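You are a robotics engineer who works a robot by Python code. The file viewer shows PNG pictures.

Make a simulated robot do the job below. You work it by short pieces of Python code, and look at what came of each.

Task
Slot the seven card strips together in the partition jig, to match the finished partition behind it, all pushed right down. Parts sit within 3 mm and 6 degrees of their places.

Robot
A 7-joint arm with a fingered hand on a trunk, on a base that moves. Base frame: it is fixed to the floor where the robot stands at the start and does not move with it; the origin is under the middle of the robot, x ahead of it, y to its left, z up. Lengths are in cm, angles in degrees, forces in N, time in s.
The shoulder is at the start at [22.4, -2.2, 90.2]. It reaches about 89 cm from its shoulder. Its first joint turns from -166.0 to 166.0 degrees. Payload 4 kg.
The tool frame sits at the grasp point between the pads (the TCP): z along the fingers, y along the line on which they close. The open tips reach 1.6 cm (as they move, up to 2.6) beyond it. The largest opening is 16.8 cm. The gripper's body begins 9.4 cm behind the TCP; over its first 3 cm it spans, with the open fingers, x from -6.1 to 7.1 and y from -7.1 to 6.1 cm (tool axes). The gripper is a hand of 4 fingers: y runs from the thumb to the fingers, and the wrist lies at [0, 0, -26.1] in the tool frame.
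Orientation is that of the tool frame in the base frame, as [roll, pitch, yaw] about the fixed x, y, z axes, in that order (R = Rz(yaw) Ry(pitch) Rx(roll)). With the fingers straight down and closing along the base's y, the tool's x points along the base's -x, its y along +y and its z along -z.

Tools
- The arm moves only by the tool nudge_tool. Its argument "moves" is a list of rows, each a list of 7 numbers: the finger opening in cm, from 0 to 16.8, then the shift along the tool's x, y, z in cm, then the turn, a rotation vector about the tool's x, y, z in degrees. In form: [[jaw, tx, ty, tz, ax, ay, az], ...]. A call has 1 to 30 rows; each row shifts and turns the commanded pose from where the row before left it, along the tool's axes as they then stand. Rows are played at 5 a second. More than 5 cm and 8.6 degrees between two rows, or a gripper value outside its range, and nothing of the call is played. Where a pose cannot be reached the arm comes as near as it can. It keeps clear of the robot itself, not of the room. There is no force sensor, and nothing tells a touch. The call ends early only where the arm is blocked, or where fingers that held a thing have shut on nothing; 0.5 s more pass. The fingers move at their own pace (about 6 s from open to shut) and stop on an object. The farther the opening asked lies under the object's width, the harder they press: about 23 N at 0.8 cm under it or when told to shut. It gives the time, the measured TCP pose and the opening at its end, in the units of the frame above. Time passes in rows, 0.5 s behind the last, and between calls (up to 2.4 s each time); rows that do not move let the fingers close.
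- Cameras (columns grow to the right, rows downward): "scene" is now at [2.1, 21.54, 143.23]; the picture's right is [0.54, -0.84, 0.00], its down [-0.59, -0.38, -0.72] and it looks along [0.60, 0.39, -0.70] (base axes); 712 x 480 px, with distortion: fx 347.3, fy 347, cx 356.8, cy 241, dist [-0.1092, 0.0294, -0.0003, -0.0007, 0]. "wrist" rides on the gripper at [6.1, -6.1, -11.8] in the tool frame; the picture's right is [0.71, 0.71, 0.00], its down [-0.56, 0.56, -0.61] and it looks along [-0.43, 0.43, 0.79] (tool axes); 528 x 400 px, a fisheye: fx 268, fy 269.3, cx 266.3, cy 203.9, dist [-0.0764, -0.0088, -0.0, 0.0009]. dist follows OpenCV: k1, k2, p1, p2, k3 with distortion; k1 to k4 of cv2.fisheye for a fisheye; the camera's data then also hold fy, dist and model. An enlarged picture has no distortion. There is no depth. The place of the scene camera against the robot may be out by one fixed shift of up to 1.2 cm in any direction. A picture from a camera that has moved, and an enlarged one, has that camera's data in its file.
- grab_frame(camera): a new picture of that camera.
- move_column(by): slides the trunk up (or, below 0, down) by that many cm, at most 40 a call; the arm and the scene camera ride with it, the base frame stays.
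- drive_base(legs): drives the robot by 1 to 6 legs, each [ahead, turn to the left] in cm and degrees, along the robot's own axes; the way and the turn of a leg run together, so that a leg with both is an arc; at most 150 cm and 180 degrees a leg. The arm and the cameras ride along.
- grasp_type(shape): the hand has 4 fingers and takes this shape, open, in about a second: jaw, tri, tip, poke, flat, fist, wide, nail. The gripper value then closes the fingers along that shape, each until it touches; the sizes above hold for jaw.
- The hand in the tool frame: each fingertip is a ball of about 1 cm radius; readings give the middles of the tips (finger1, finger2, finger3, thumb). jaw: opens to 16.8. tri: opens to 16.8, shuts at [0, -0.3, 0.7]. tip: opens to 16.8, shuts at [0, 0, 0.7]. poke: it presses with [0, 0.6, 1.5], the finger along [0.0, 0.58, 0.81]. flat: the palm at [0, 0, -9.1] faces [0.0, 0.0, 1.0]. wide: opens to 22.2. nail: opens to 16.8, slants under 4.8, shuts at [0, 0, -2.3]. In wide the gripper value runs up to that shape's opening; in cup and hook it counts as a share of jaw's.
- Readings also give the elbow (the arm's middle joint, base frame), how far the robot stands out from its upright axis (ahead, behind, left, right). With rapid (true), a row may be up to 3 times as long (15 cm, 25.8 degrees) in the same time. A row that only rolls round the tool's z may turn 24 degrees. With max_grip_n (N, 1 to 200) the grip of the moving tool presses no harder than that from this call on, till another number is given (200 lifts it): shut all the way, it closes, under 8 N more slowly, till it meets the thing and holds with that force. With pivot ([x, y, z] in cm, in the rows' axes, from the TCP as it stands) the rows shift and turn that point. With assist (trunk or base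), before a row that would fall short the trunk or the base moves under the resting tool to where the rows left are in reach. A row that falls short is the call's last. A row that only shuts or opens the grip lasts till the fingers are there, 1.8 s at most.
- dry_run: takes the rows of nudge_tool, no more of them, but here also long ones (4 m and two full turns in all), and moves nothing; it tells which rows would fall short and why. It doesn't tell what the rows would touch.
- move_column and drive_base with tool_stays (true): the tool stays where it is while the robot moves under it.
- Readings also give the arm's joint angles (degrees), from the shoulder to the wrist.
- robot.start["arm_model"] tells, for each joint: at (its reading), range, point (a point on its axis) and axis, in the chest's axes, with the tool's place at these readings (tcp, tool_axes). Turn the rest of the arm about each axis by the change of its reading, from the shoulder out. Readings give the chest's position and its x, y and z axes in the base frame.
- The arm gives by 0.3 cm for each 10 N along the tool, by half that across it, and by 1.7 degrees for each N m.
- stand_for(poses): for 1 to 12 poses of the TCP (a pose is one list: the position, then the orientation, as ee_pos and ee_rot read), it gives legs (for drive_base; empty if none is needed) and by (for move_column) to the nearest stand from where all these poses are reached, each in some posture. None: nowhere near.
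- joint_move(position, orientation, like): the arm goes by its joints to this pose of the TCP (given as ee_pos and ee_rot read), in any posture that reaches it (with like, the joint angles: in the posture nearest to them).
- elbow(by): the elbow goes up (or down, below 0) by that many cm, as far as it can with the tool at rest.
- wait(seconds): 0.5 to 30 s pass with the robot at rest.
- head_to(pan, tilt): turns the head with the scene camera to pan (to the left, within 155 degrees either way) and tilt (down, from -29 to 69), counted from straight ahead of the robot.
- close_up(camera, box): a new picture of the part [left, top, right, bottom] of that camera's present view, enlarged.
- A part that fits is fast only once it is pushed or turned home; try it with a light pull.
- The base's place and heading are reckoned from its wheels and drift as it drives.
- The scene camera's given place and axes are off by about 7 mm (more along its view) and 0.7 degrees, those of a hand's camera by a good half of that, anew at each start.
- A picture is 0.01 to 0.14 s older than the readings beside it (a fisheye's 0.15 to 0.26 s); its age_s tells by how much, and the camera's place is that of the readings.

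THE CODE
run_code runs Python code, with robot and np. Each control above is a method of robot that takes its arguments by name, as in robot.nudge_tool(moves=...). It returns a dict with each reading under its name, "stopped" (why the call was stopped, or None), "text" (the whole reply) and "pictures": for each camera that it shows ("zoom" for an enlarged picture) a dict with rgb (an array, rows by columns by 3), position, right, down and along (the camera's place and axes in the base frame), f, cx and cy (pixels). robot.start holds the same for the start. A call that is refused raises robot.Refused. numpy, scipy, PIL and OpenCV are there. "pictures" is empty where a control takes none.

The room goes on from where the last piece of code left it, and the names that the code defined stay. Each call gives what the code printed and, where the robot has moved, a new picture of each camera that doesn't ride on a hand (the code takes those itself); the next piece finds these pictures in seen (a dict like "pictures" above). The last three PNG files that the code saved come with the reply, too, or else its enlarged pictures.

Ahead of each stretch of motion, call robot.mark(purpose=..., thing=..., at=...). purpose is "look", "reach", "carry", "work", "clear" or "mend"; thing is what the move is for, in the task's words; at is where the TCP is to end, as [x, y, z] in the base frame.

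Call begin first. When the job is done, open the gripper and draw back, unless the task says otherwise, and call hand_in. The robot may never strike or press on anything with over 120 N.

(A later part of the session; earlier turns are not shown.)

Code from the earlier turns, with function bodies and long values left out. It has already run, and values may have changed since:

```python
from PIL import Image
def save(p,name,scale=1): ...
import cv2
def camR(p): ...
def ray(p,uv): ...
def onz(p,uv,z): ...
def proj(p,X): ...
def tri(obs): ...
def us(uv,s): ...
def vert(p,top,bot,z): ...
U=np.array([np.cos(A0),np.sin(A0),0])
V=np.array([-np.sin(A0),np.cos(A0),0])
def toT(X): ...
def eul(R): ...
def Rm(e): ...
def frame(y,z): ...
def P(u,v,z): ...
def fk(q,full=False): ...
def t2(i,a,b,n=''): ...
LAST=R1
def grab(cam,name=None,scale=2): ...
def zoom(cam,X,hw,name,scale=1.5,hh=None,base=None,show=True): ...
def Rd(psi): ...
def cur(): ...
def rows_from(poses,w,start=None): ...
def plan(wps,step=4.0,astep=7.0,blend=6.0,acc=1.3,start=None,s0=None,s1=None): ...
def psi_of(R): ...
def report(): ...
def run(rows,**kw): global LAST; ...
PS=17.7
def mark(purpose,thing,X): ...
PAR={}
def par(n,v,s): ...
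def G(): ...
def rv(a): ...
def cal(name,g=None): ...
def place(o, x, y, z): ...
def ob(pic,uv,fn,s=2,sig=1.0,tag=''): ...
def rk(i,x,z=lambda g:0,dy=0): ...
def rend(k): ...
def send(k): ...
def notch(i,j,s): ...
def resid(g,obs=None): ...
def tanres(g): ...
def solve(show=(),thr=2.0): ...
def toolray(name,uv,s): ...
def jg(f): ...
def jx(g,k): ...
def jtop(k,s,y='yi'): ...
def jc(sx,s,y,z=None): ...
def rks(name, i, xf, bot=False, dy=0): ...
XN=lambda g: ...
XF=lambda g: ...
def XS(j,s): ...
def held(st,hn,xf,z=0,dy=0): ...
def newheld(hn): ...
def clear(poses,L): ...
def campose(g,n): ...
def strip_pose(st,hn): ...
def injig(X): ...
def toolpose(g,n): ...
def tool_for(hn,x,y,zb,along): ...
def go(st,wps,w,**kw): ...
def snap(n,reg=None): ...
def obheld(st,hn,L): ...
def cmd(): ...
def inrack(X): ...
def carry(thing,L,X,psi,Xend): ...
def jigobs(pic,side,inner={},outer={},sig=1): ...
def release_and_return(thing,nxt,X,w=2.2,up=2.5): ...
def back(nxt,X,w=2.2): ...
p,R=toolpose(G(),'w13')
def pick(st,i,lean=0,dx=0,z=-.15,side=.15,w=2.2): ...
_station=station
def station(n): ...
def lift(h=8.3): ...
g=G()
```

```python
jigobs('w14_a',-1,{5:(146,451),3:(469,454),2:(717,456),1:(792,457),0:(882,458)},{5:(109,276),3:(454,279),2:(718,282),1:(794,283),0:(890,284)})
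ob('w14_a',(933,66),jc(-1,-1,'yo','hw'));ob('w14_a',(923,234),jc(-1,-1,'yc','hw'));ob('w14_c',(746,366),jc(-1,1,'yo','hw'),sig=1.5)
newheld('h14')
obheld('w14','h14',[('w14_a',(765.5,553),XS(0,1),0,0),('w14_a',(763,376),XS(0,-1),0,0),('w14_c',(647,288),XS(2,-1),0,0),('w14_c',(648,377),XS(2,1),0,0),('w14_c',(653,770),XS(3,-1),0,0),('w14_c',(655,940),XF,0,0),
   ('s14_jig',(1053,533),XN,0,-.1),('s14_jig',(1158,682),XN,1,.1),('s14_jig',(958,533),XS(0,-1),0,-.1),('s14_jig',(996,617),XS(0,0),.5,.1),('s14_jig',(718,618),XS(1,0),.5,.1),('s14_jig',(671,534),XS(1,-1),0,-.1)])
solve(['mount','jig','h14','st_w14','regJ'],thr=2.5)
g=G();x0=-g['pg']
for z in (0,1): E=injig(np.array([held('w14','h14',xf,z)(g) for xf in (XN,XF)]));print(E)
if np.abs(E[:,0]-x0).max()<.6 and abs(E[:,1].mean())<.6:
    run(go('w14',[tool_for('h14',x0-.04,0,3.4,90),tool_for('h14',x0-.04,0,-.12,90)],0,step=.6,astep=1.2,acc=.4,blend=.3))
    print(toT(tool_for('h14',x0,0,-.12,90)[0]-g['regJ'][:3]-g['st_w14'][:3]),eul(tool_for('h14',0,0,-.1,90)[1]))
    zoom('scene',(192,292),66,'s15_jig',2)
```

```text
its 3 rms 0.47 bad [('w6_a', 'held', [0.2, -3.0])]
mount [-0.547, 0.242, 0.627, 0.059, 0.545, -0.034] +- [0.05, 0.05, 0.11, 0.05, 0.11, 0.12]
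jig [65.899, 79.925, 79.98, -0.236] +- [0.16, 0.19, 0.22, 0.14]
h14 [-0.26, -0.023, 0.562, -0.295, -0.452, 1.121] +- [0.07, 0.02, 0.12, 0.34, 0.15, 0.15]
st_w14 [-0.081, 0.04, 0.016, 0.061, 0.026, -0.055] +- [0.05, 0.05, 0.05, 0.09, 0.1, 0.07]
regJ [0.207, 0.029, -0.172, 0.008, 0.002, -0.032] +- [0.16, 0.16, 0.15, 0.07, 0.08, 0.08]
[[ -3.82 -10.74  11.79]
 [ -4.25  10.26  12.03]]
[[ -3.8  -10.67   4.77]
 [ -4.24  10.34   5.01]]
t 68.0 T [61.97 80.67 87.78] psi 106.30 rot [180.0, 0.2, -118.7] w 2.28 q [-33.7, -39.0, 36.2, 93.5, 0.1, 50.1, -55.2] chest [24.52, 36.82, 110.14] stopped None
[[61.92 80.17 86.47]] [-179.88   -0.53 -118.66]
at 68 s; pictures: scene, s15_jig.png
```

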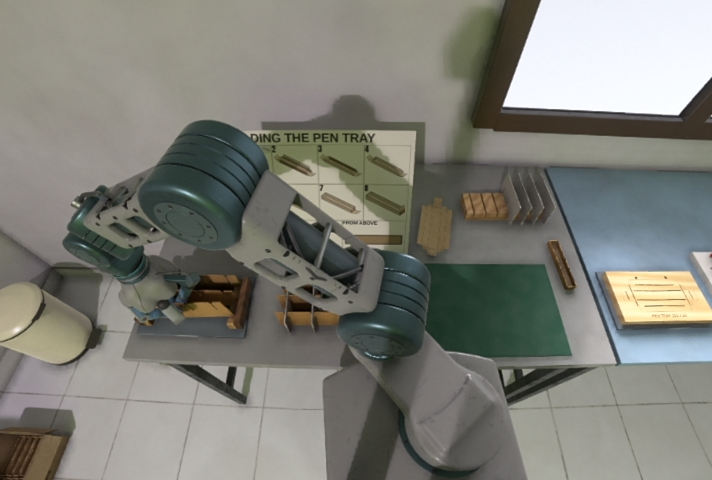

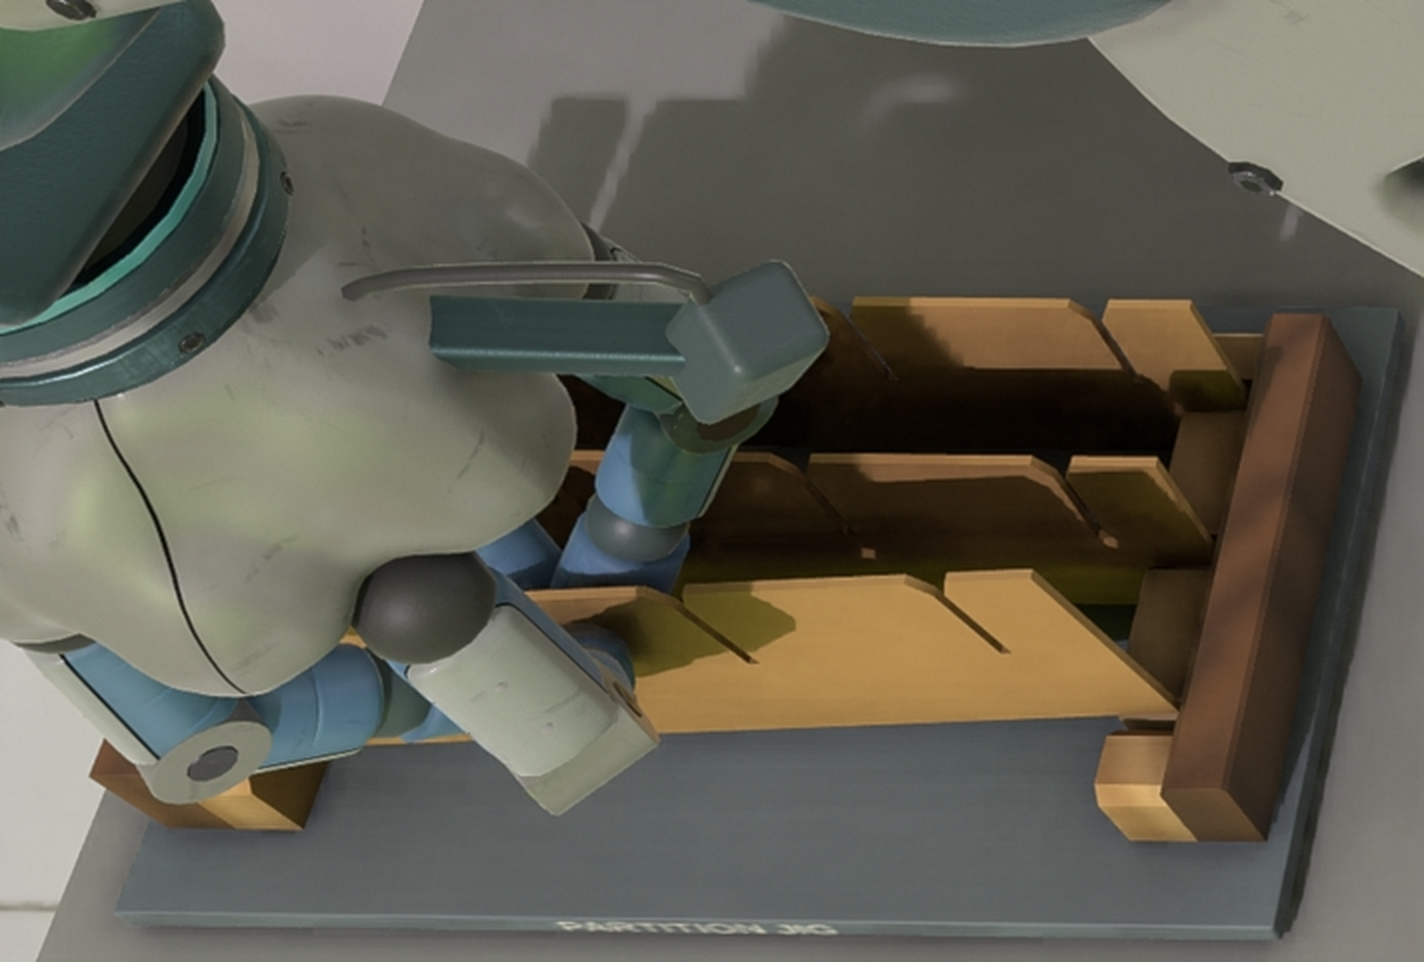

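```python
W=snap(15,'regJ');print(LAST['fingertips'])
zoom('wrist',(235,55),85,'w15_a',2,hh=55);zoom('wrist',(255,240),70,'w15_c',2,hh=70)
pc,Rc=cmd();print(toT(pc),eul(Rc))
```

```text
[[1.0, 0.04, 0.04], [0.04, 0.99, 0.22], [-1.13, -0.05, 0.26], [0.03, -1.08, 0.18]]
[[62.   80.17 86.32]] [-179.62   -0.52 -118.6 ]
at 68 s; pictures: scene, w15_a.png, w15_c.png
```

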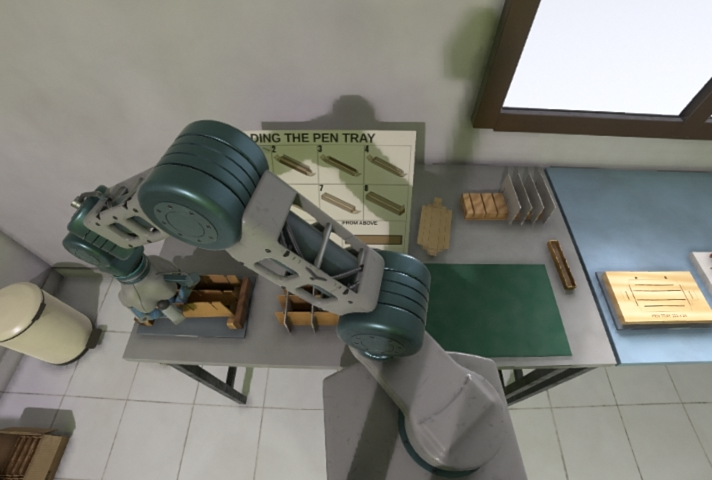

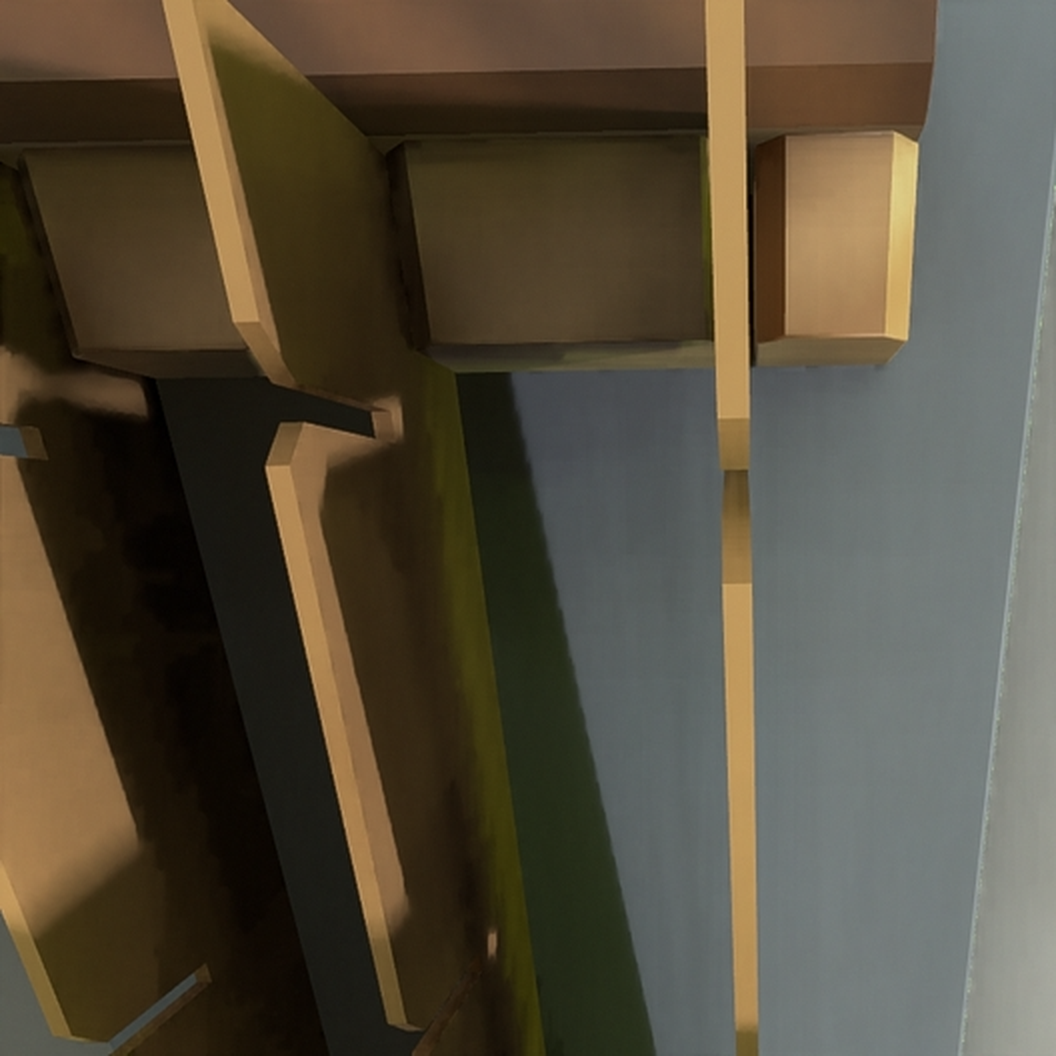

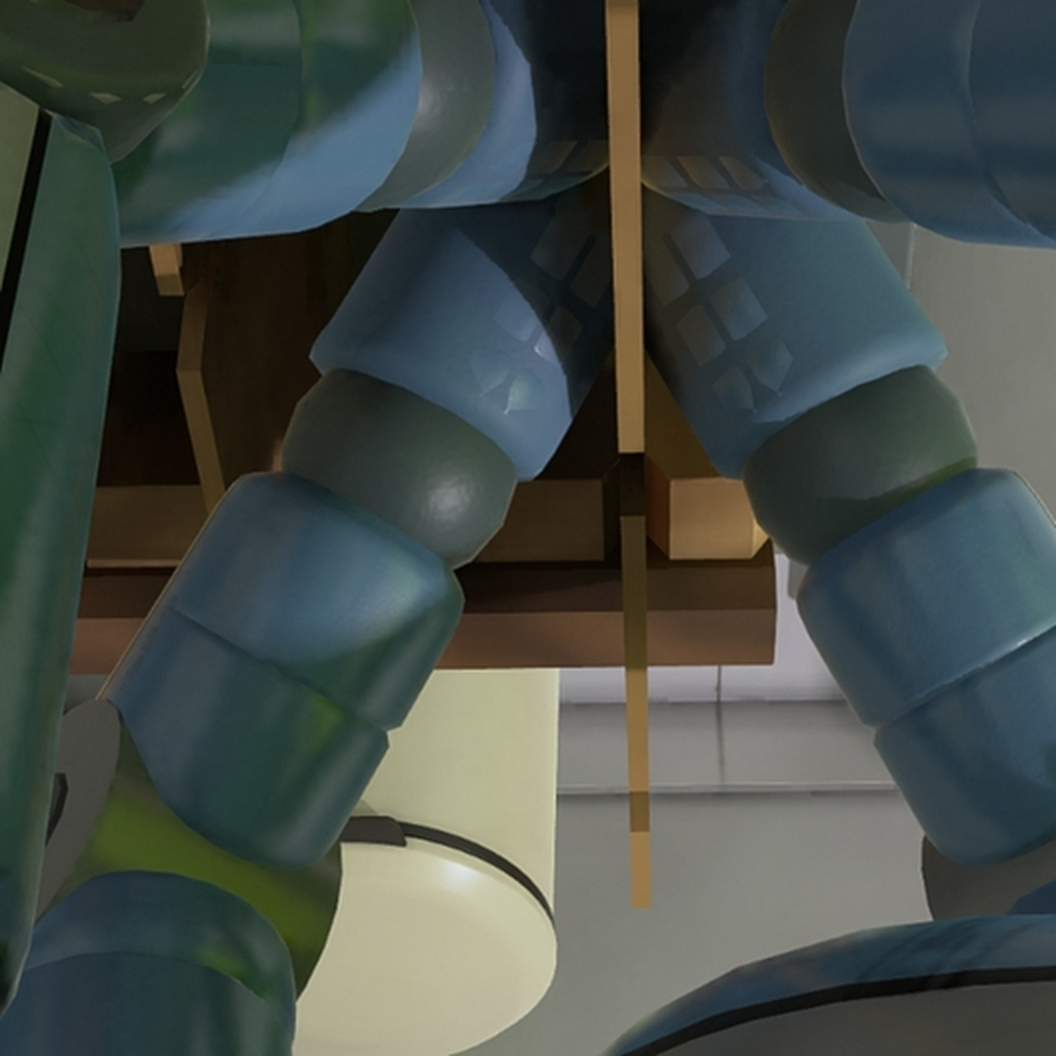

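```python
PAR['st_w15'][2]=np.array([.3]*3+[.4]*3)
jigobs('w15_a',-1,{5:(78,353),3:(431,346),2:(705,339),1:(784,337),0:(884,335)},{5:(24,149),3:(404,141),2:(700,135),1:(786,133),0:(892,131)})
ob('w15_a',(934,62),jc(-1,-1,'yc','hw'));ob('w15_c',(773,663),jc(-1,1,'yo','hw'),sig=1.5)
jigobs('w15_c',1,{2:(602,479),1:(670,478)},{2:(603,559),1:(668,558),0:(752,557)},sig=1.5)
newheld('h15');par('sc_s15',np.zeros(3),.05)
jigobs('s15_jig',-1,{1:(1106,736),3:(1145,570),5:(1184,413)});ob('s15_jig',(303,829),jc(-1,1,'yi'));ob('s15_jig',(1267,841),jc(-1,-1,'yo'))
obheld('w15','h15',[('w15_a',(737,584),XS(0,1),0,0),('w15_a',(733.5,419),XS(0,-1),0,0),('w15_c',(631,452),XS(2,-1),0,0),('w15_c',(632.5,517),XS(2,1),0,0),('w15_c',(639,791),XS(3,-1),0,0),('w15_c',(642,907),XF,0,0),
   ('s15_jig',(1031,569),XN,0,-.1),('s15_jig',(946,573),XS(0,-1),0,-.1),('s15_jig',(1006,654),XS(0,0),.5,.1),('s15_jig',(755,665),XS(1,0),.5,.1),('s15_jig',(686,584),XS(1,-1),0,-.1)])
solve(['jig','h15','st_w15','yw','hc','hw','yc','Lb','H'],thr=2.5)
g=G()
for z in (0,1): E=injig(np.array([held('w15','h15',xf,z)(g) for xf in (XN,XF)]));print(E)
print(injig(toolpose(g,'w15')[0]))
```

```text
its 4 rms 0.47 bad [('w6_a', 'held', [0.2, -2.9])]
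jig [65.907, 79.945, 79.963, -0.236] +- [0.16, 0.19, 0.22, 0.14]
h15 [0.055, -0.033, 0.83, 0.567, 7.134, 1.439] +- [0.07, 0.02, 0.12, 0.58, 0.18, 0.16]
st_w15 [-0.02, -0.053, 0.09, -0.092, -0.036, -0.011] +- [0.05, 0.05, 0.05, 0.14, 0.18, 0.06]
yw [10.511] +- [0.03]
hc [2.717] +- [0.06]
hw [3.1] +- [0.03]
yc [10.844] +- [0.04]
Lb [21.016] +- [0.06]
H [7.023] +- [0.03]
[[-3.71 -9.73  9.83]
 [-3.8  11.13  7.23]]
[[ -3.77 -10.59   2.86]
 [ -3.86  10.26   0.27]]
[[-3.79  0.65  7.7 ]]
at 68 s; pictures: none, as the robot has not moved
```

```python
g=G();off=g['regJ'][:3]+g['st_w15'][:3]
p,R=toolpose(g,'w15')
pa,Ra=tool_for('h15',x0,0.0,3.0,90);pb_,Rb=tool_for('h15',x0,0.0,3.5,90)
mark('mend','third long card strip',pb_-off)
s=cmd()
poses=plan([(p-off,R),(pa-off,Ra),(pb_-off,Rb)],start=s,step=.6,astep=2,acc=.4,blend=.2)
run(rows_from(poses,0,start=s));print(toT(pb_-off),eul(Rb),LAST['fingertips'])
W=snap(16,'regJ')
zoom('wrist',(235,45),80,'w16_a',2,hh=45);zoom('wrist',(255,235),70,'w16_c',2,hh=70);zoom('scene',(192,292),66,'s16_jig',2)
```

```text
t 70.0 T [61.89 80.17 89.71] psi 105.84 rot [175.3, 5.3, -119.4] w 2.23 q [-29.8, -43.3, 28.3, 102.4, -1.0, 42.2, -53.6] chest [24.57, 36.86, 110.17] stopped None
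[[61.88 80.08 89.74]] [ 175.27    5.38 -119.2 ] [[0.97, -0.04, 0.24], [0.0, 1.17, 0.22], [-1.13, -0.05, 0.26], [0.05, -1.25, 0.23]]
at 70 s; pictures: scene, w16_a.png, w16_c.png, s16_jig.png
```

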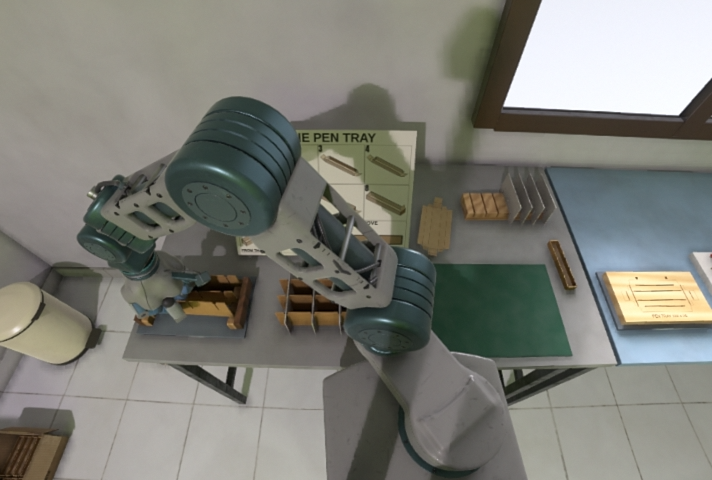

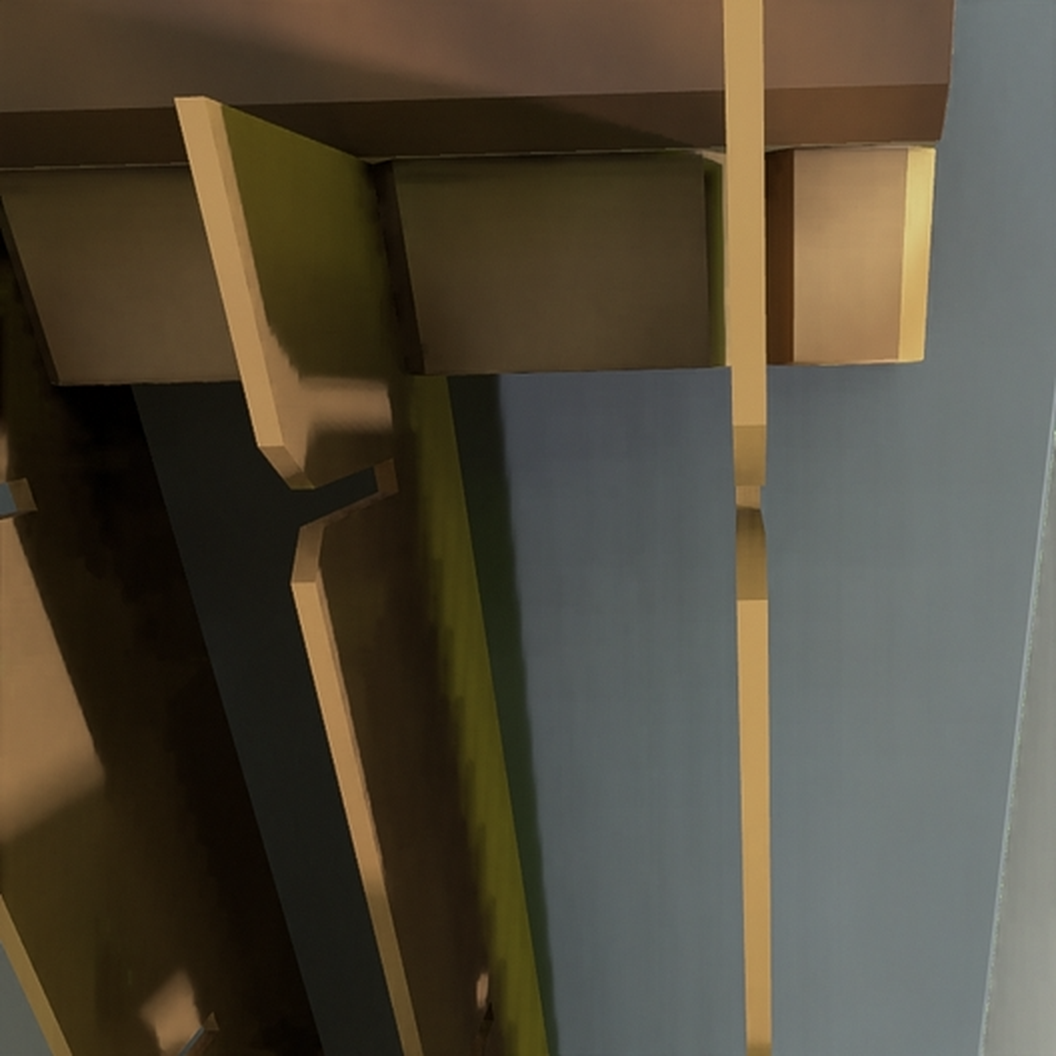

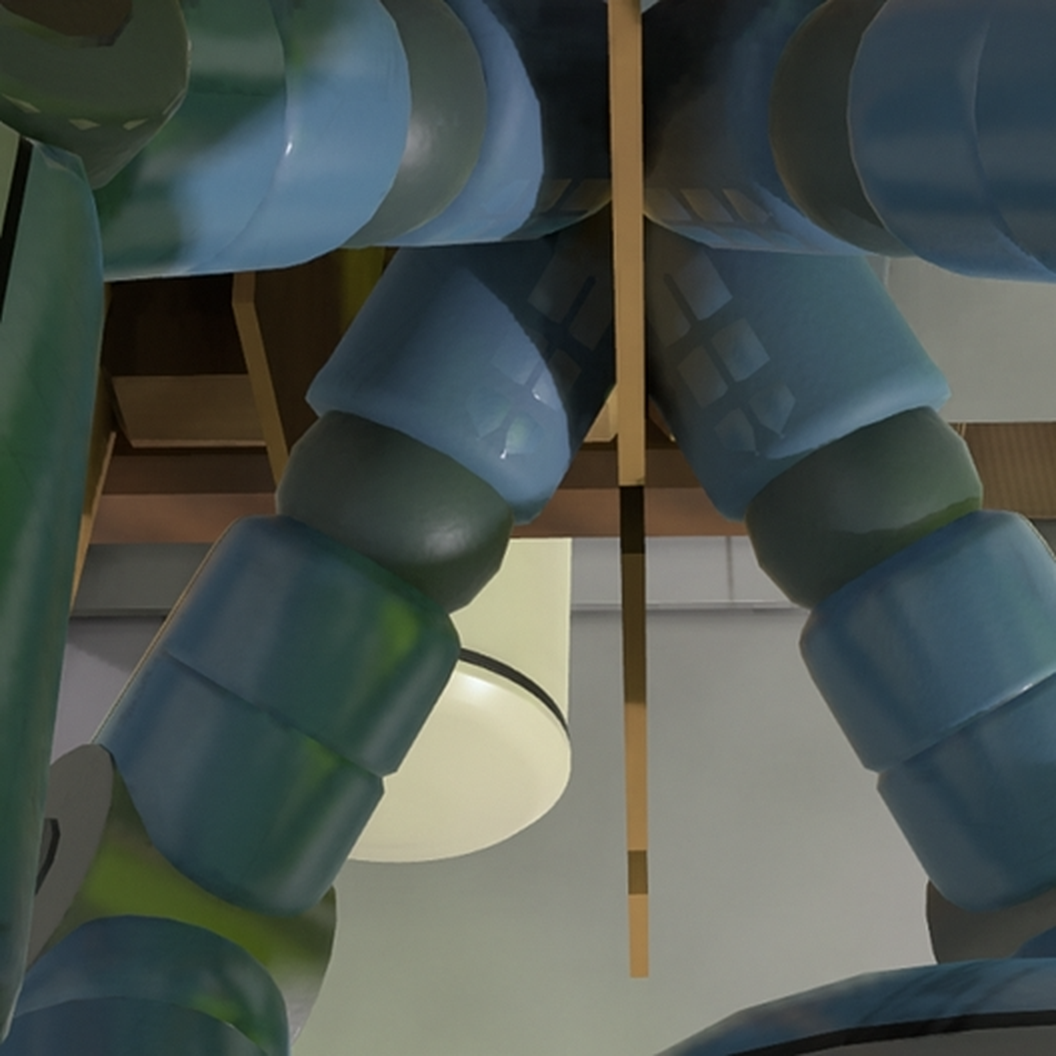

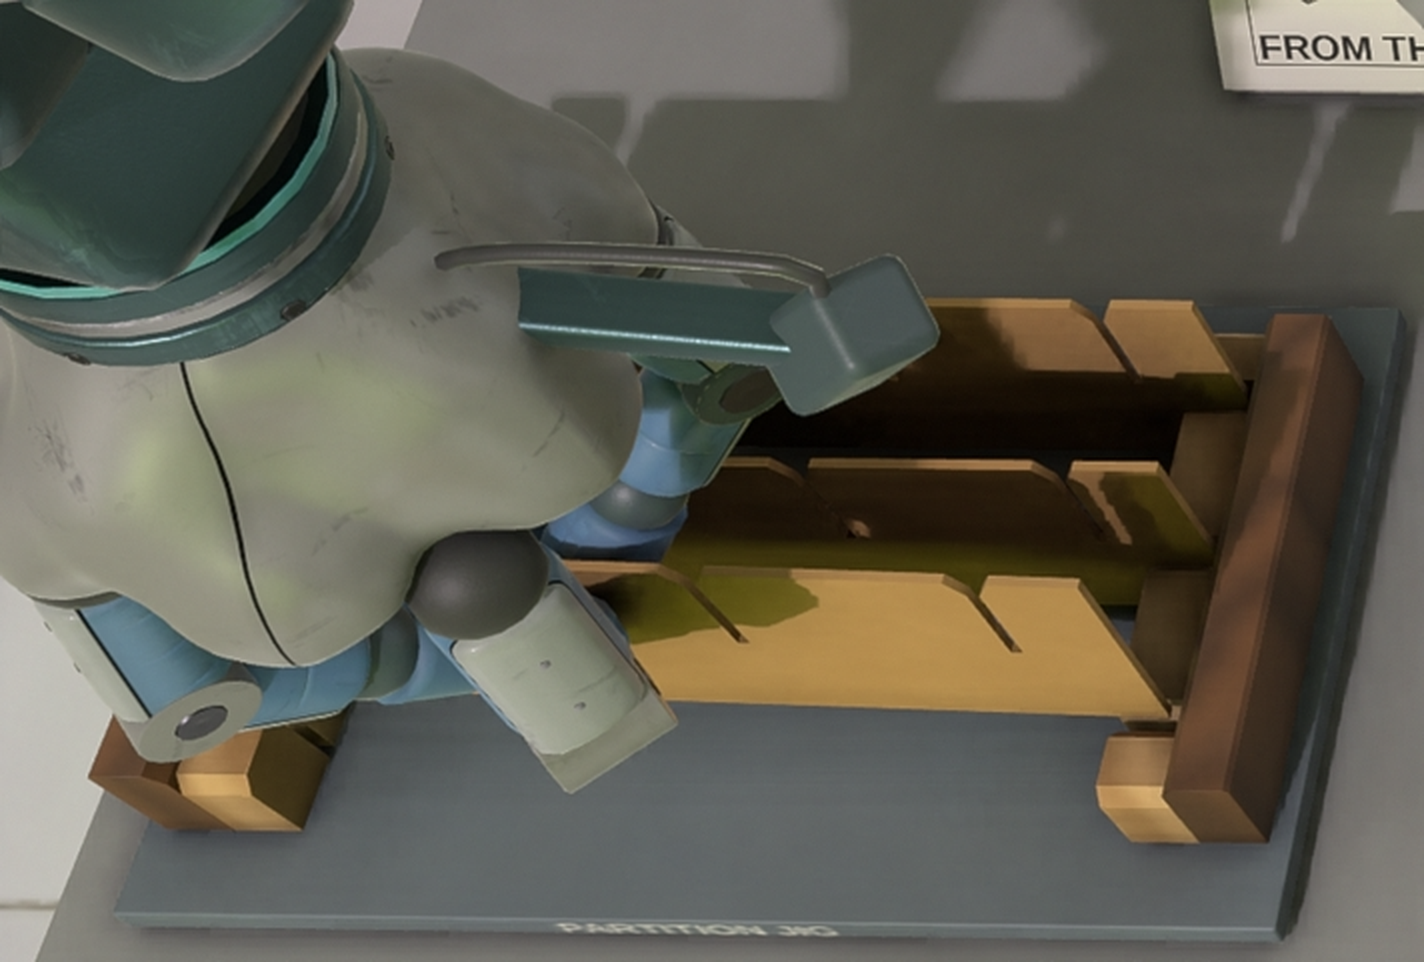

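```python
jigobs('w16_a',-1,{5:(60,385),3:(426,374),2:(710,367),1:(794,364),0:(898,361)},{3:(392,160),2:(703,152),1:(794,149),0:(908,146)})
ob('w16_a',(950,83),jc(-1,-1,'yc','hw'))
jigobs('w16_c',1,{5:(112,376)},{5:(130,446),2:(609,441)},sig=1.5)
newheld('h16')
obheld('w16','h16',[('w16_a',(752,601),XS(0,1),0,0),('w16_a',(749.5,425),XS(0,-1),0,0),('w16_c',(632,485),XS(2,-1),0,0),('w16_c',(633,554),XS(2,1),0,0),('w16_c',(637.5,851),XS(3,-1),0,0),('w16_c',(639.5,977),XF,0,0),
   ('s16_jig',(1079,578),XN,0,-.1),('s16_jig',(1169,718),XN,1,.1),('s16_jig',(987,575),XS(0,-1),0,-.1),('s16_jig',(1017,653),XS(0,0),.5,.1),('s16_jig',(744,644),XS(1,0),.5,.1),('s16_jig',(704,565),XS(1,-1),0,-.1)])
solve(['h16','st_w16'],thr=2.5)
g=G()
for z in (0,1): E=injig(np.array([held('w16','h16',xf,z)(g) for xf in (XN,XF)]));print(E)
pc,Rc=cmd();print(injig(pc+g['regJ'][:3]),eul(Rc),injig(toolpose(g,'w16')[0]),eul(toolpose(g,'w16')[1]))
for n,uv in [('s16_jig',[(1192,301),(1158,462)]),('s14_jig',[(1192,301),(1161,455)]),('s9_jig',[(1194,296)])]: print(injig(onz(cal(n),us(uv,2),g['jig'][2]+g['H'])))
```

```text
its 4 rms 0.5 bad [('w6_a', 'held', [0.2, -3.0])]
h16 [-0.07, -0.021, 0.791, 0.213, 4.744, 1.216] +- [0.07, 0.02, 0.12, 0.36, 0.17, 0.15]
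st_w16 [0.079, -0.118, -0.199, -0.277, -0.026, 0.091] +- [0.05, 0.05, 0.05, 0.09, 0.1, 0.06]
[[ -3.84 -10.66   9.76]
 [ -3.74  10.34  10.49]]
[[ -3.81 -10.41   2.75]
 [ -3.71  10.59   3.48]]
[[-3.77  0.08  9.55]] [ 175.28    5.35 -119.22] [[-3.81  0.01  9.35]] [ 175.47    5.02 -119.26]
[[  3.88 -10.41   7.01]
 [  0.07 -10.51   7.01]]
[[  3.88 -10.41   7.01]
 [  0.23 -10.54   7.01]]
[[  4.01 -10.43   7.01]]
at 70 s; pictures: scene
```

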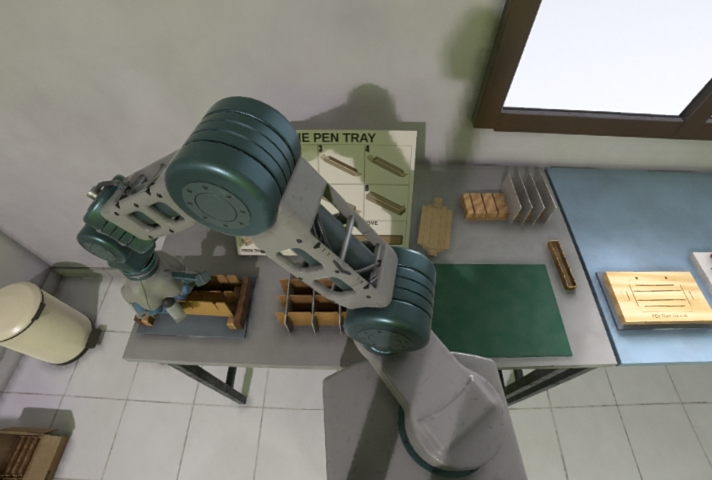

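```python
p,R=toolpose(g,'w16')
rows=go('w16',[(p+[0,0,-.42],R),(p+[0,0,-.48]-.17*V,R),tool_for('h16',x0,-.07,2.2,90),tool_for('h16',x0,-.03,1.7,90)],0,step=.25,astep=.8,acc=.3,blend=.03)
run(rows);print(toT(tool_for('h16',x0,-.03,1.7,90)[0]-g['regJ'][:3]-g['st_w16'][:3]))
def overlay(name,segs,scale=2,col=(255,0,0)):
    p=cal(name);im=cv2.resize(p['rgb'],None,fx=scale,fy=scale,interpolation=cv2.INTER_CUBIC)
    for X in segs:
        for q in (proj(p,X)+.5)*scale-.5: cv2.circle(im,tuple(int(round(a*16)) for a in q),40,col,-1,cv2.LINE_AA,4)
    Image.fromarray(im).save(name+'.png')
def brownpts(x,zb):
    g=G();return np.array([place(g['jig'],x+.1,y,zb+g['H']) for y in (-10.5,-8.71,-3.19,10.5)]+[place(g['jig'],x-.1,y,zb) for y in (-8,-4,0,4,8)])
zoom('scene',(192,292),66,'s17_jig',2,show=False);overlay('s17_jig',[brownpts(x0,1.7)])
```

```text
t 71.9 T [62.07 80.15 88.2 ] psi 106.43 rot [176.6, 3.9, -118.7] w 2.23 q [-30.7, -42.4, 31.3, 100.6, -0.6, 42.9, -54.4] chest [24.58, 36.87, 110.18] stopped None
[[61.81 80.24 88.32]]
at 72 s; pictures: scene, s17_jig.png
```

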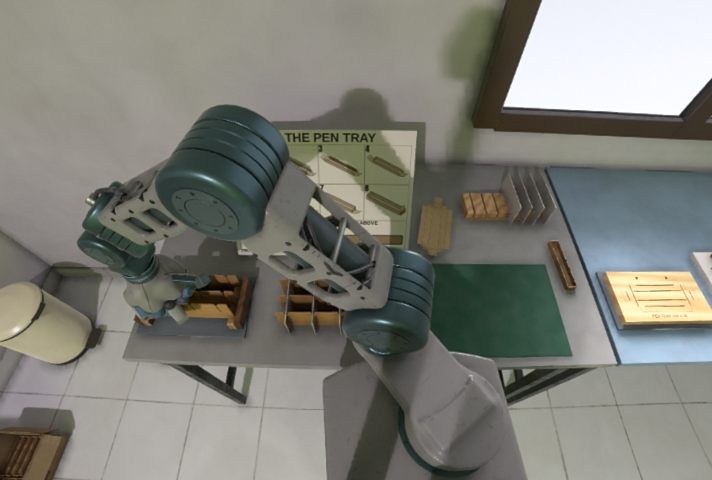

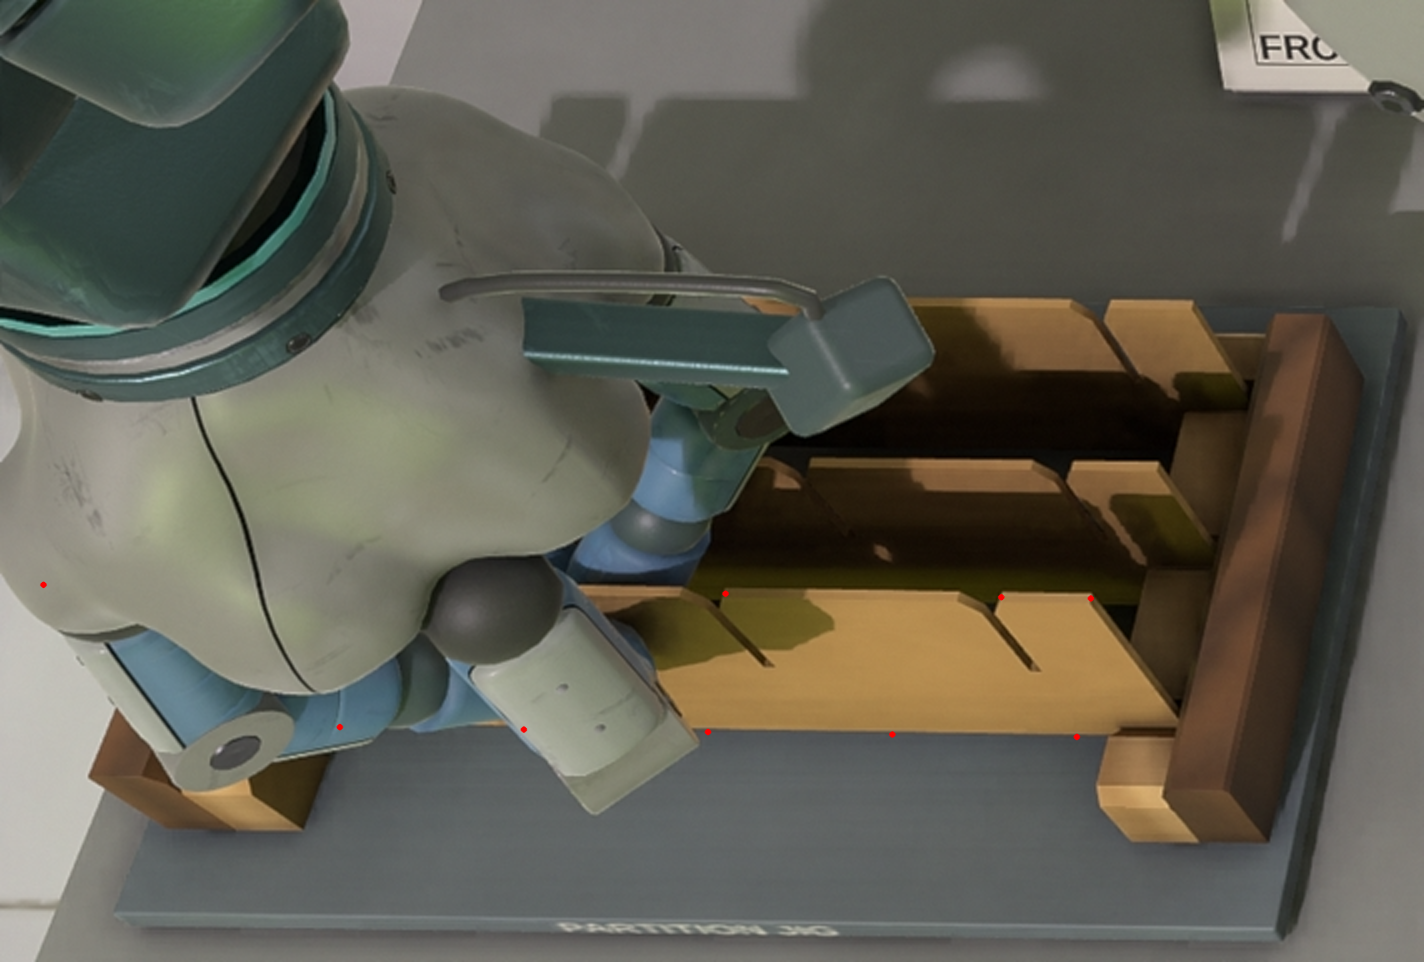

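```python
s=cmd();p,R=s
mark('work','third long card strip',p+[0,0,-1.95])
run(rows_from(plan([(p+[0,0,-1.95]-.1*U,R)],start=s,step=.6,acc=.4),0,start=s));print(toT(cmd()[0]))
zoom('scene',(192,292),66,'s18_jig',2,show=False);overlay('s18_jig',[brownpts(x0,0)],1.5)
```

```text
t 73.1 T [61.97 80.17 86.53] psi 106.44 rot [176.7, 4.0, -118.7] w 1.94 q [-30.7, -42.5, 33.7, 101.0, -0.5, 40.1, -54.4] chest [24.57, 36.83, 110.19] stopped None
[[61.77 80.16 86.33]]
at 73 s; pictures: scene, s18_jig.png
```

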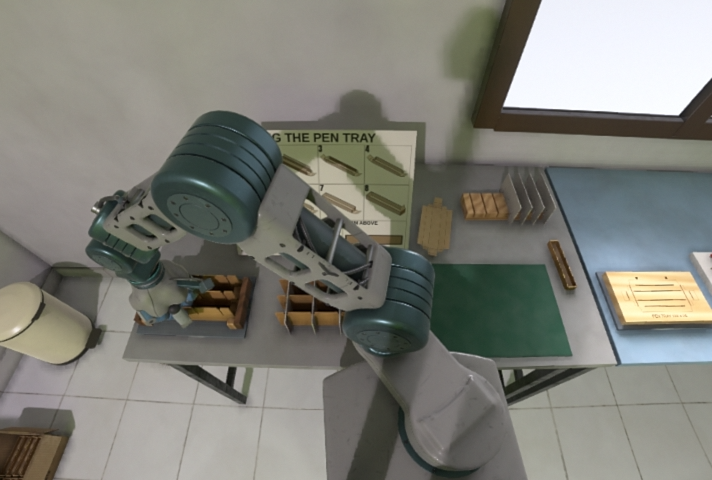

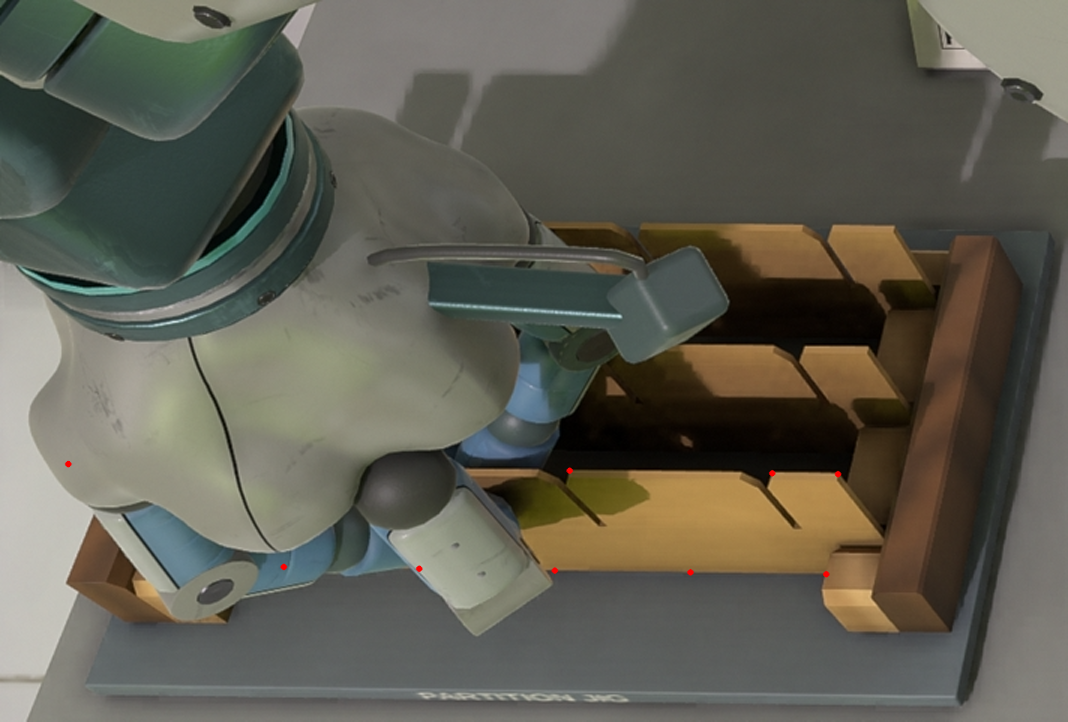

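```python
def tipr(): return float(np.mean(np.hypot(*np.array(LAST['fingertips'])[:,:2].T)))
def back(nxt,X,w=2.2,w0=None):
    s=cmd();p,R=s;g=G();PR=PS+g['rack'][3];dp=psi_of(R)-PR;T=toT(X)[0]
    poses=plan([(p+[0,0,8],R),(P(76,48,101),Rd(PR+dp*.65)),(P(79,min(15,T[1]+16),100),Rd(PR+dp*.2)),(X+[0,0,4],Rd(PR)),(X,Rd(PR))],blend=[4.5,14,12,3],step=4.5,s0=1.0,start=s)
    ws=[(w0 if w0 is not None and i<3 else w) for i in range(len(poses))]
    c=clear(poses[3:],0);rows=rows_from(poses,ws,start=s);t=robot.dry_run(moves=rows[:30])['text'];print(len(poses),c,t[:40])
    assert min(c)>4 and t.startswith('every')
    mark('reach',nxt,X-[0,0,2.75]);run(rows);print(toT(X),PR)
mark('clear','third long card strip',cur()[0])
run([[2.6,0,0,0,0,0,0]]);print(tipr())
assert tipr()>1.9
g=G();back('first short card strip',place(g['rack'],0,.1,2.6),w0=2.6)
W=snap(19)
zoom('scene',(192,292),66,'s19_jig',2);zoom('wrist',(215,150),95,'w19_a',2,hh=95)
```

```text
t 73.9 T [61.86 80.17 86.58] psi 106.44 rot [176.7, 4.0, -118.7] w 2.59 q [-30.7, -42.5, 33.8, 101.0, -0.5, 40.0, -54.4] chest [24.58, 36.86, 110.17] stopped None
1.4054557322878949
Traceback (most recent call last):
  File "code51", line 12, in <module>
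    assert tipr()>1.9
           ^^^^^^^^^^
AssertionError
at 74 s; pictures: scene
```

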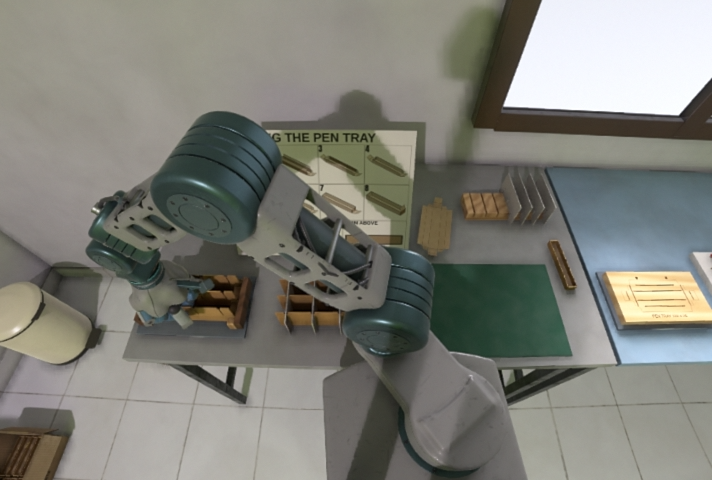

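```python
print(LAST['fingertips']);zoom('wrist',(250,215),85,'wx_c',1.3,hh=85)
```

```text
[[1.29, 0.0, 0.33], [-0.01, 1.37, 0.33], [-1.42, 0.06, 0.29], [-0.04, -1.54, 0.32]]
at 74 s; pictures: wx_c.png
```

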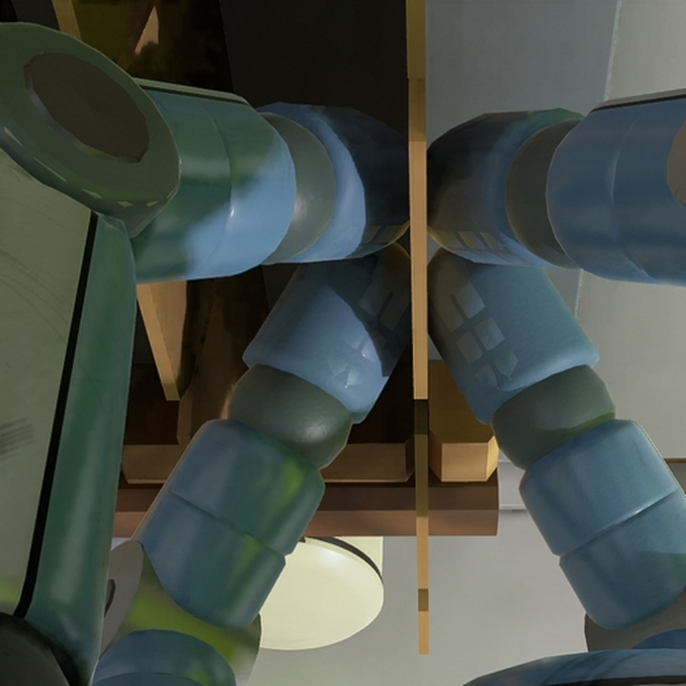

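```python
run([[3.6,0,0,0,0,0,0]]);print(tipr(),LAST['fingertips'])
assert tipr()>1.8
g=G();back('first short card strip',place(g['rack'],0,.1,2.6),w0=3.6);print(LAST['fingertips'])
W=snap(19)
zoom('scene',(192,292),66,'s19_jig',2);zoom('wrist',(215,150),95,'w19_a',2,hh=95)
```

```text
t 74.8 T [61.63 80.36 86.32] psi 106.54 rot [176.8, 4.1, -118.6] w 3.63 q [-30.9, -42.6, 33.8, 101.1, -0.4, 40.0, -54.2] chest [24.53, 36.86, 110.18] stopped None
2.7127415224903126 [[2.69, 0.04, 0.58], [0.04, 2.62, 0.63], [-2.8, -0.02, 0.63], [-0.04, -2.74, 0.76]]
26 (np.float64(8.8), np.float64(10.8)) every row is in reach
fingertips at the 
t 80.4 T [95.13  2.71 89.88] psi 19.10 rot [-179.9, 0.1, 154.1] w 2.24 q [38.7, -10.8, 35.9, 88.9, 0.2, 55.1, -68.8] chest [24.59, 36.85, 110.18] stopped None
[[95.31  2.82 89.88]] 19.019602057582045
[[1.94, 0.01, 0.72], [-0.03, 2.03, 0.73], [-2.0, 0.06, 0.6], [0.02, -2.06, 0.69]]
at 80 s; pictures: scene, s19_jig.png, w19_a.png
```

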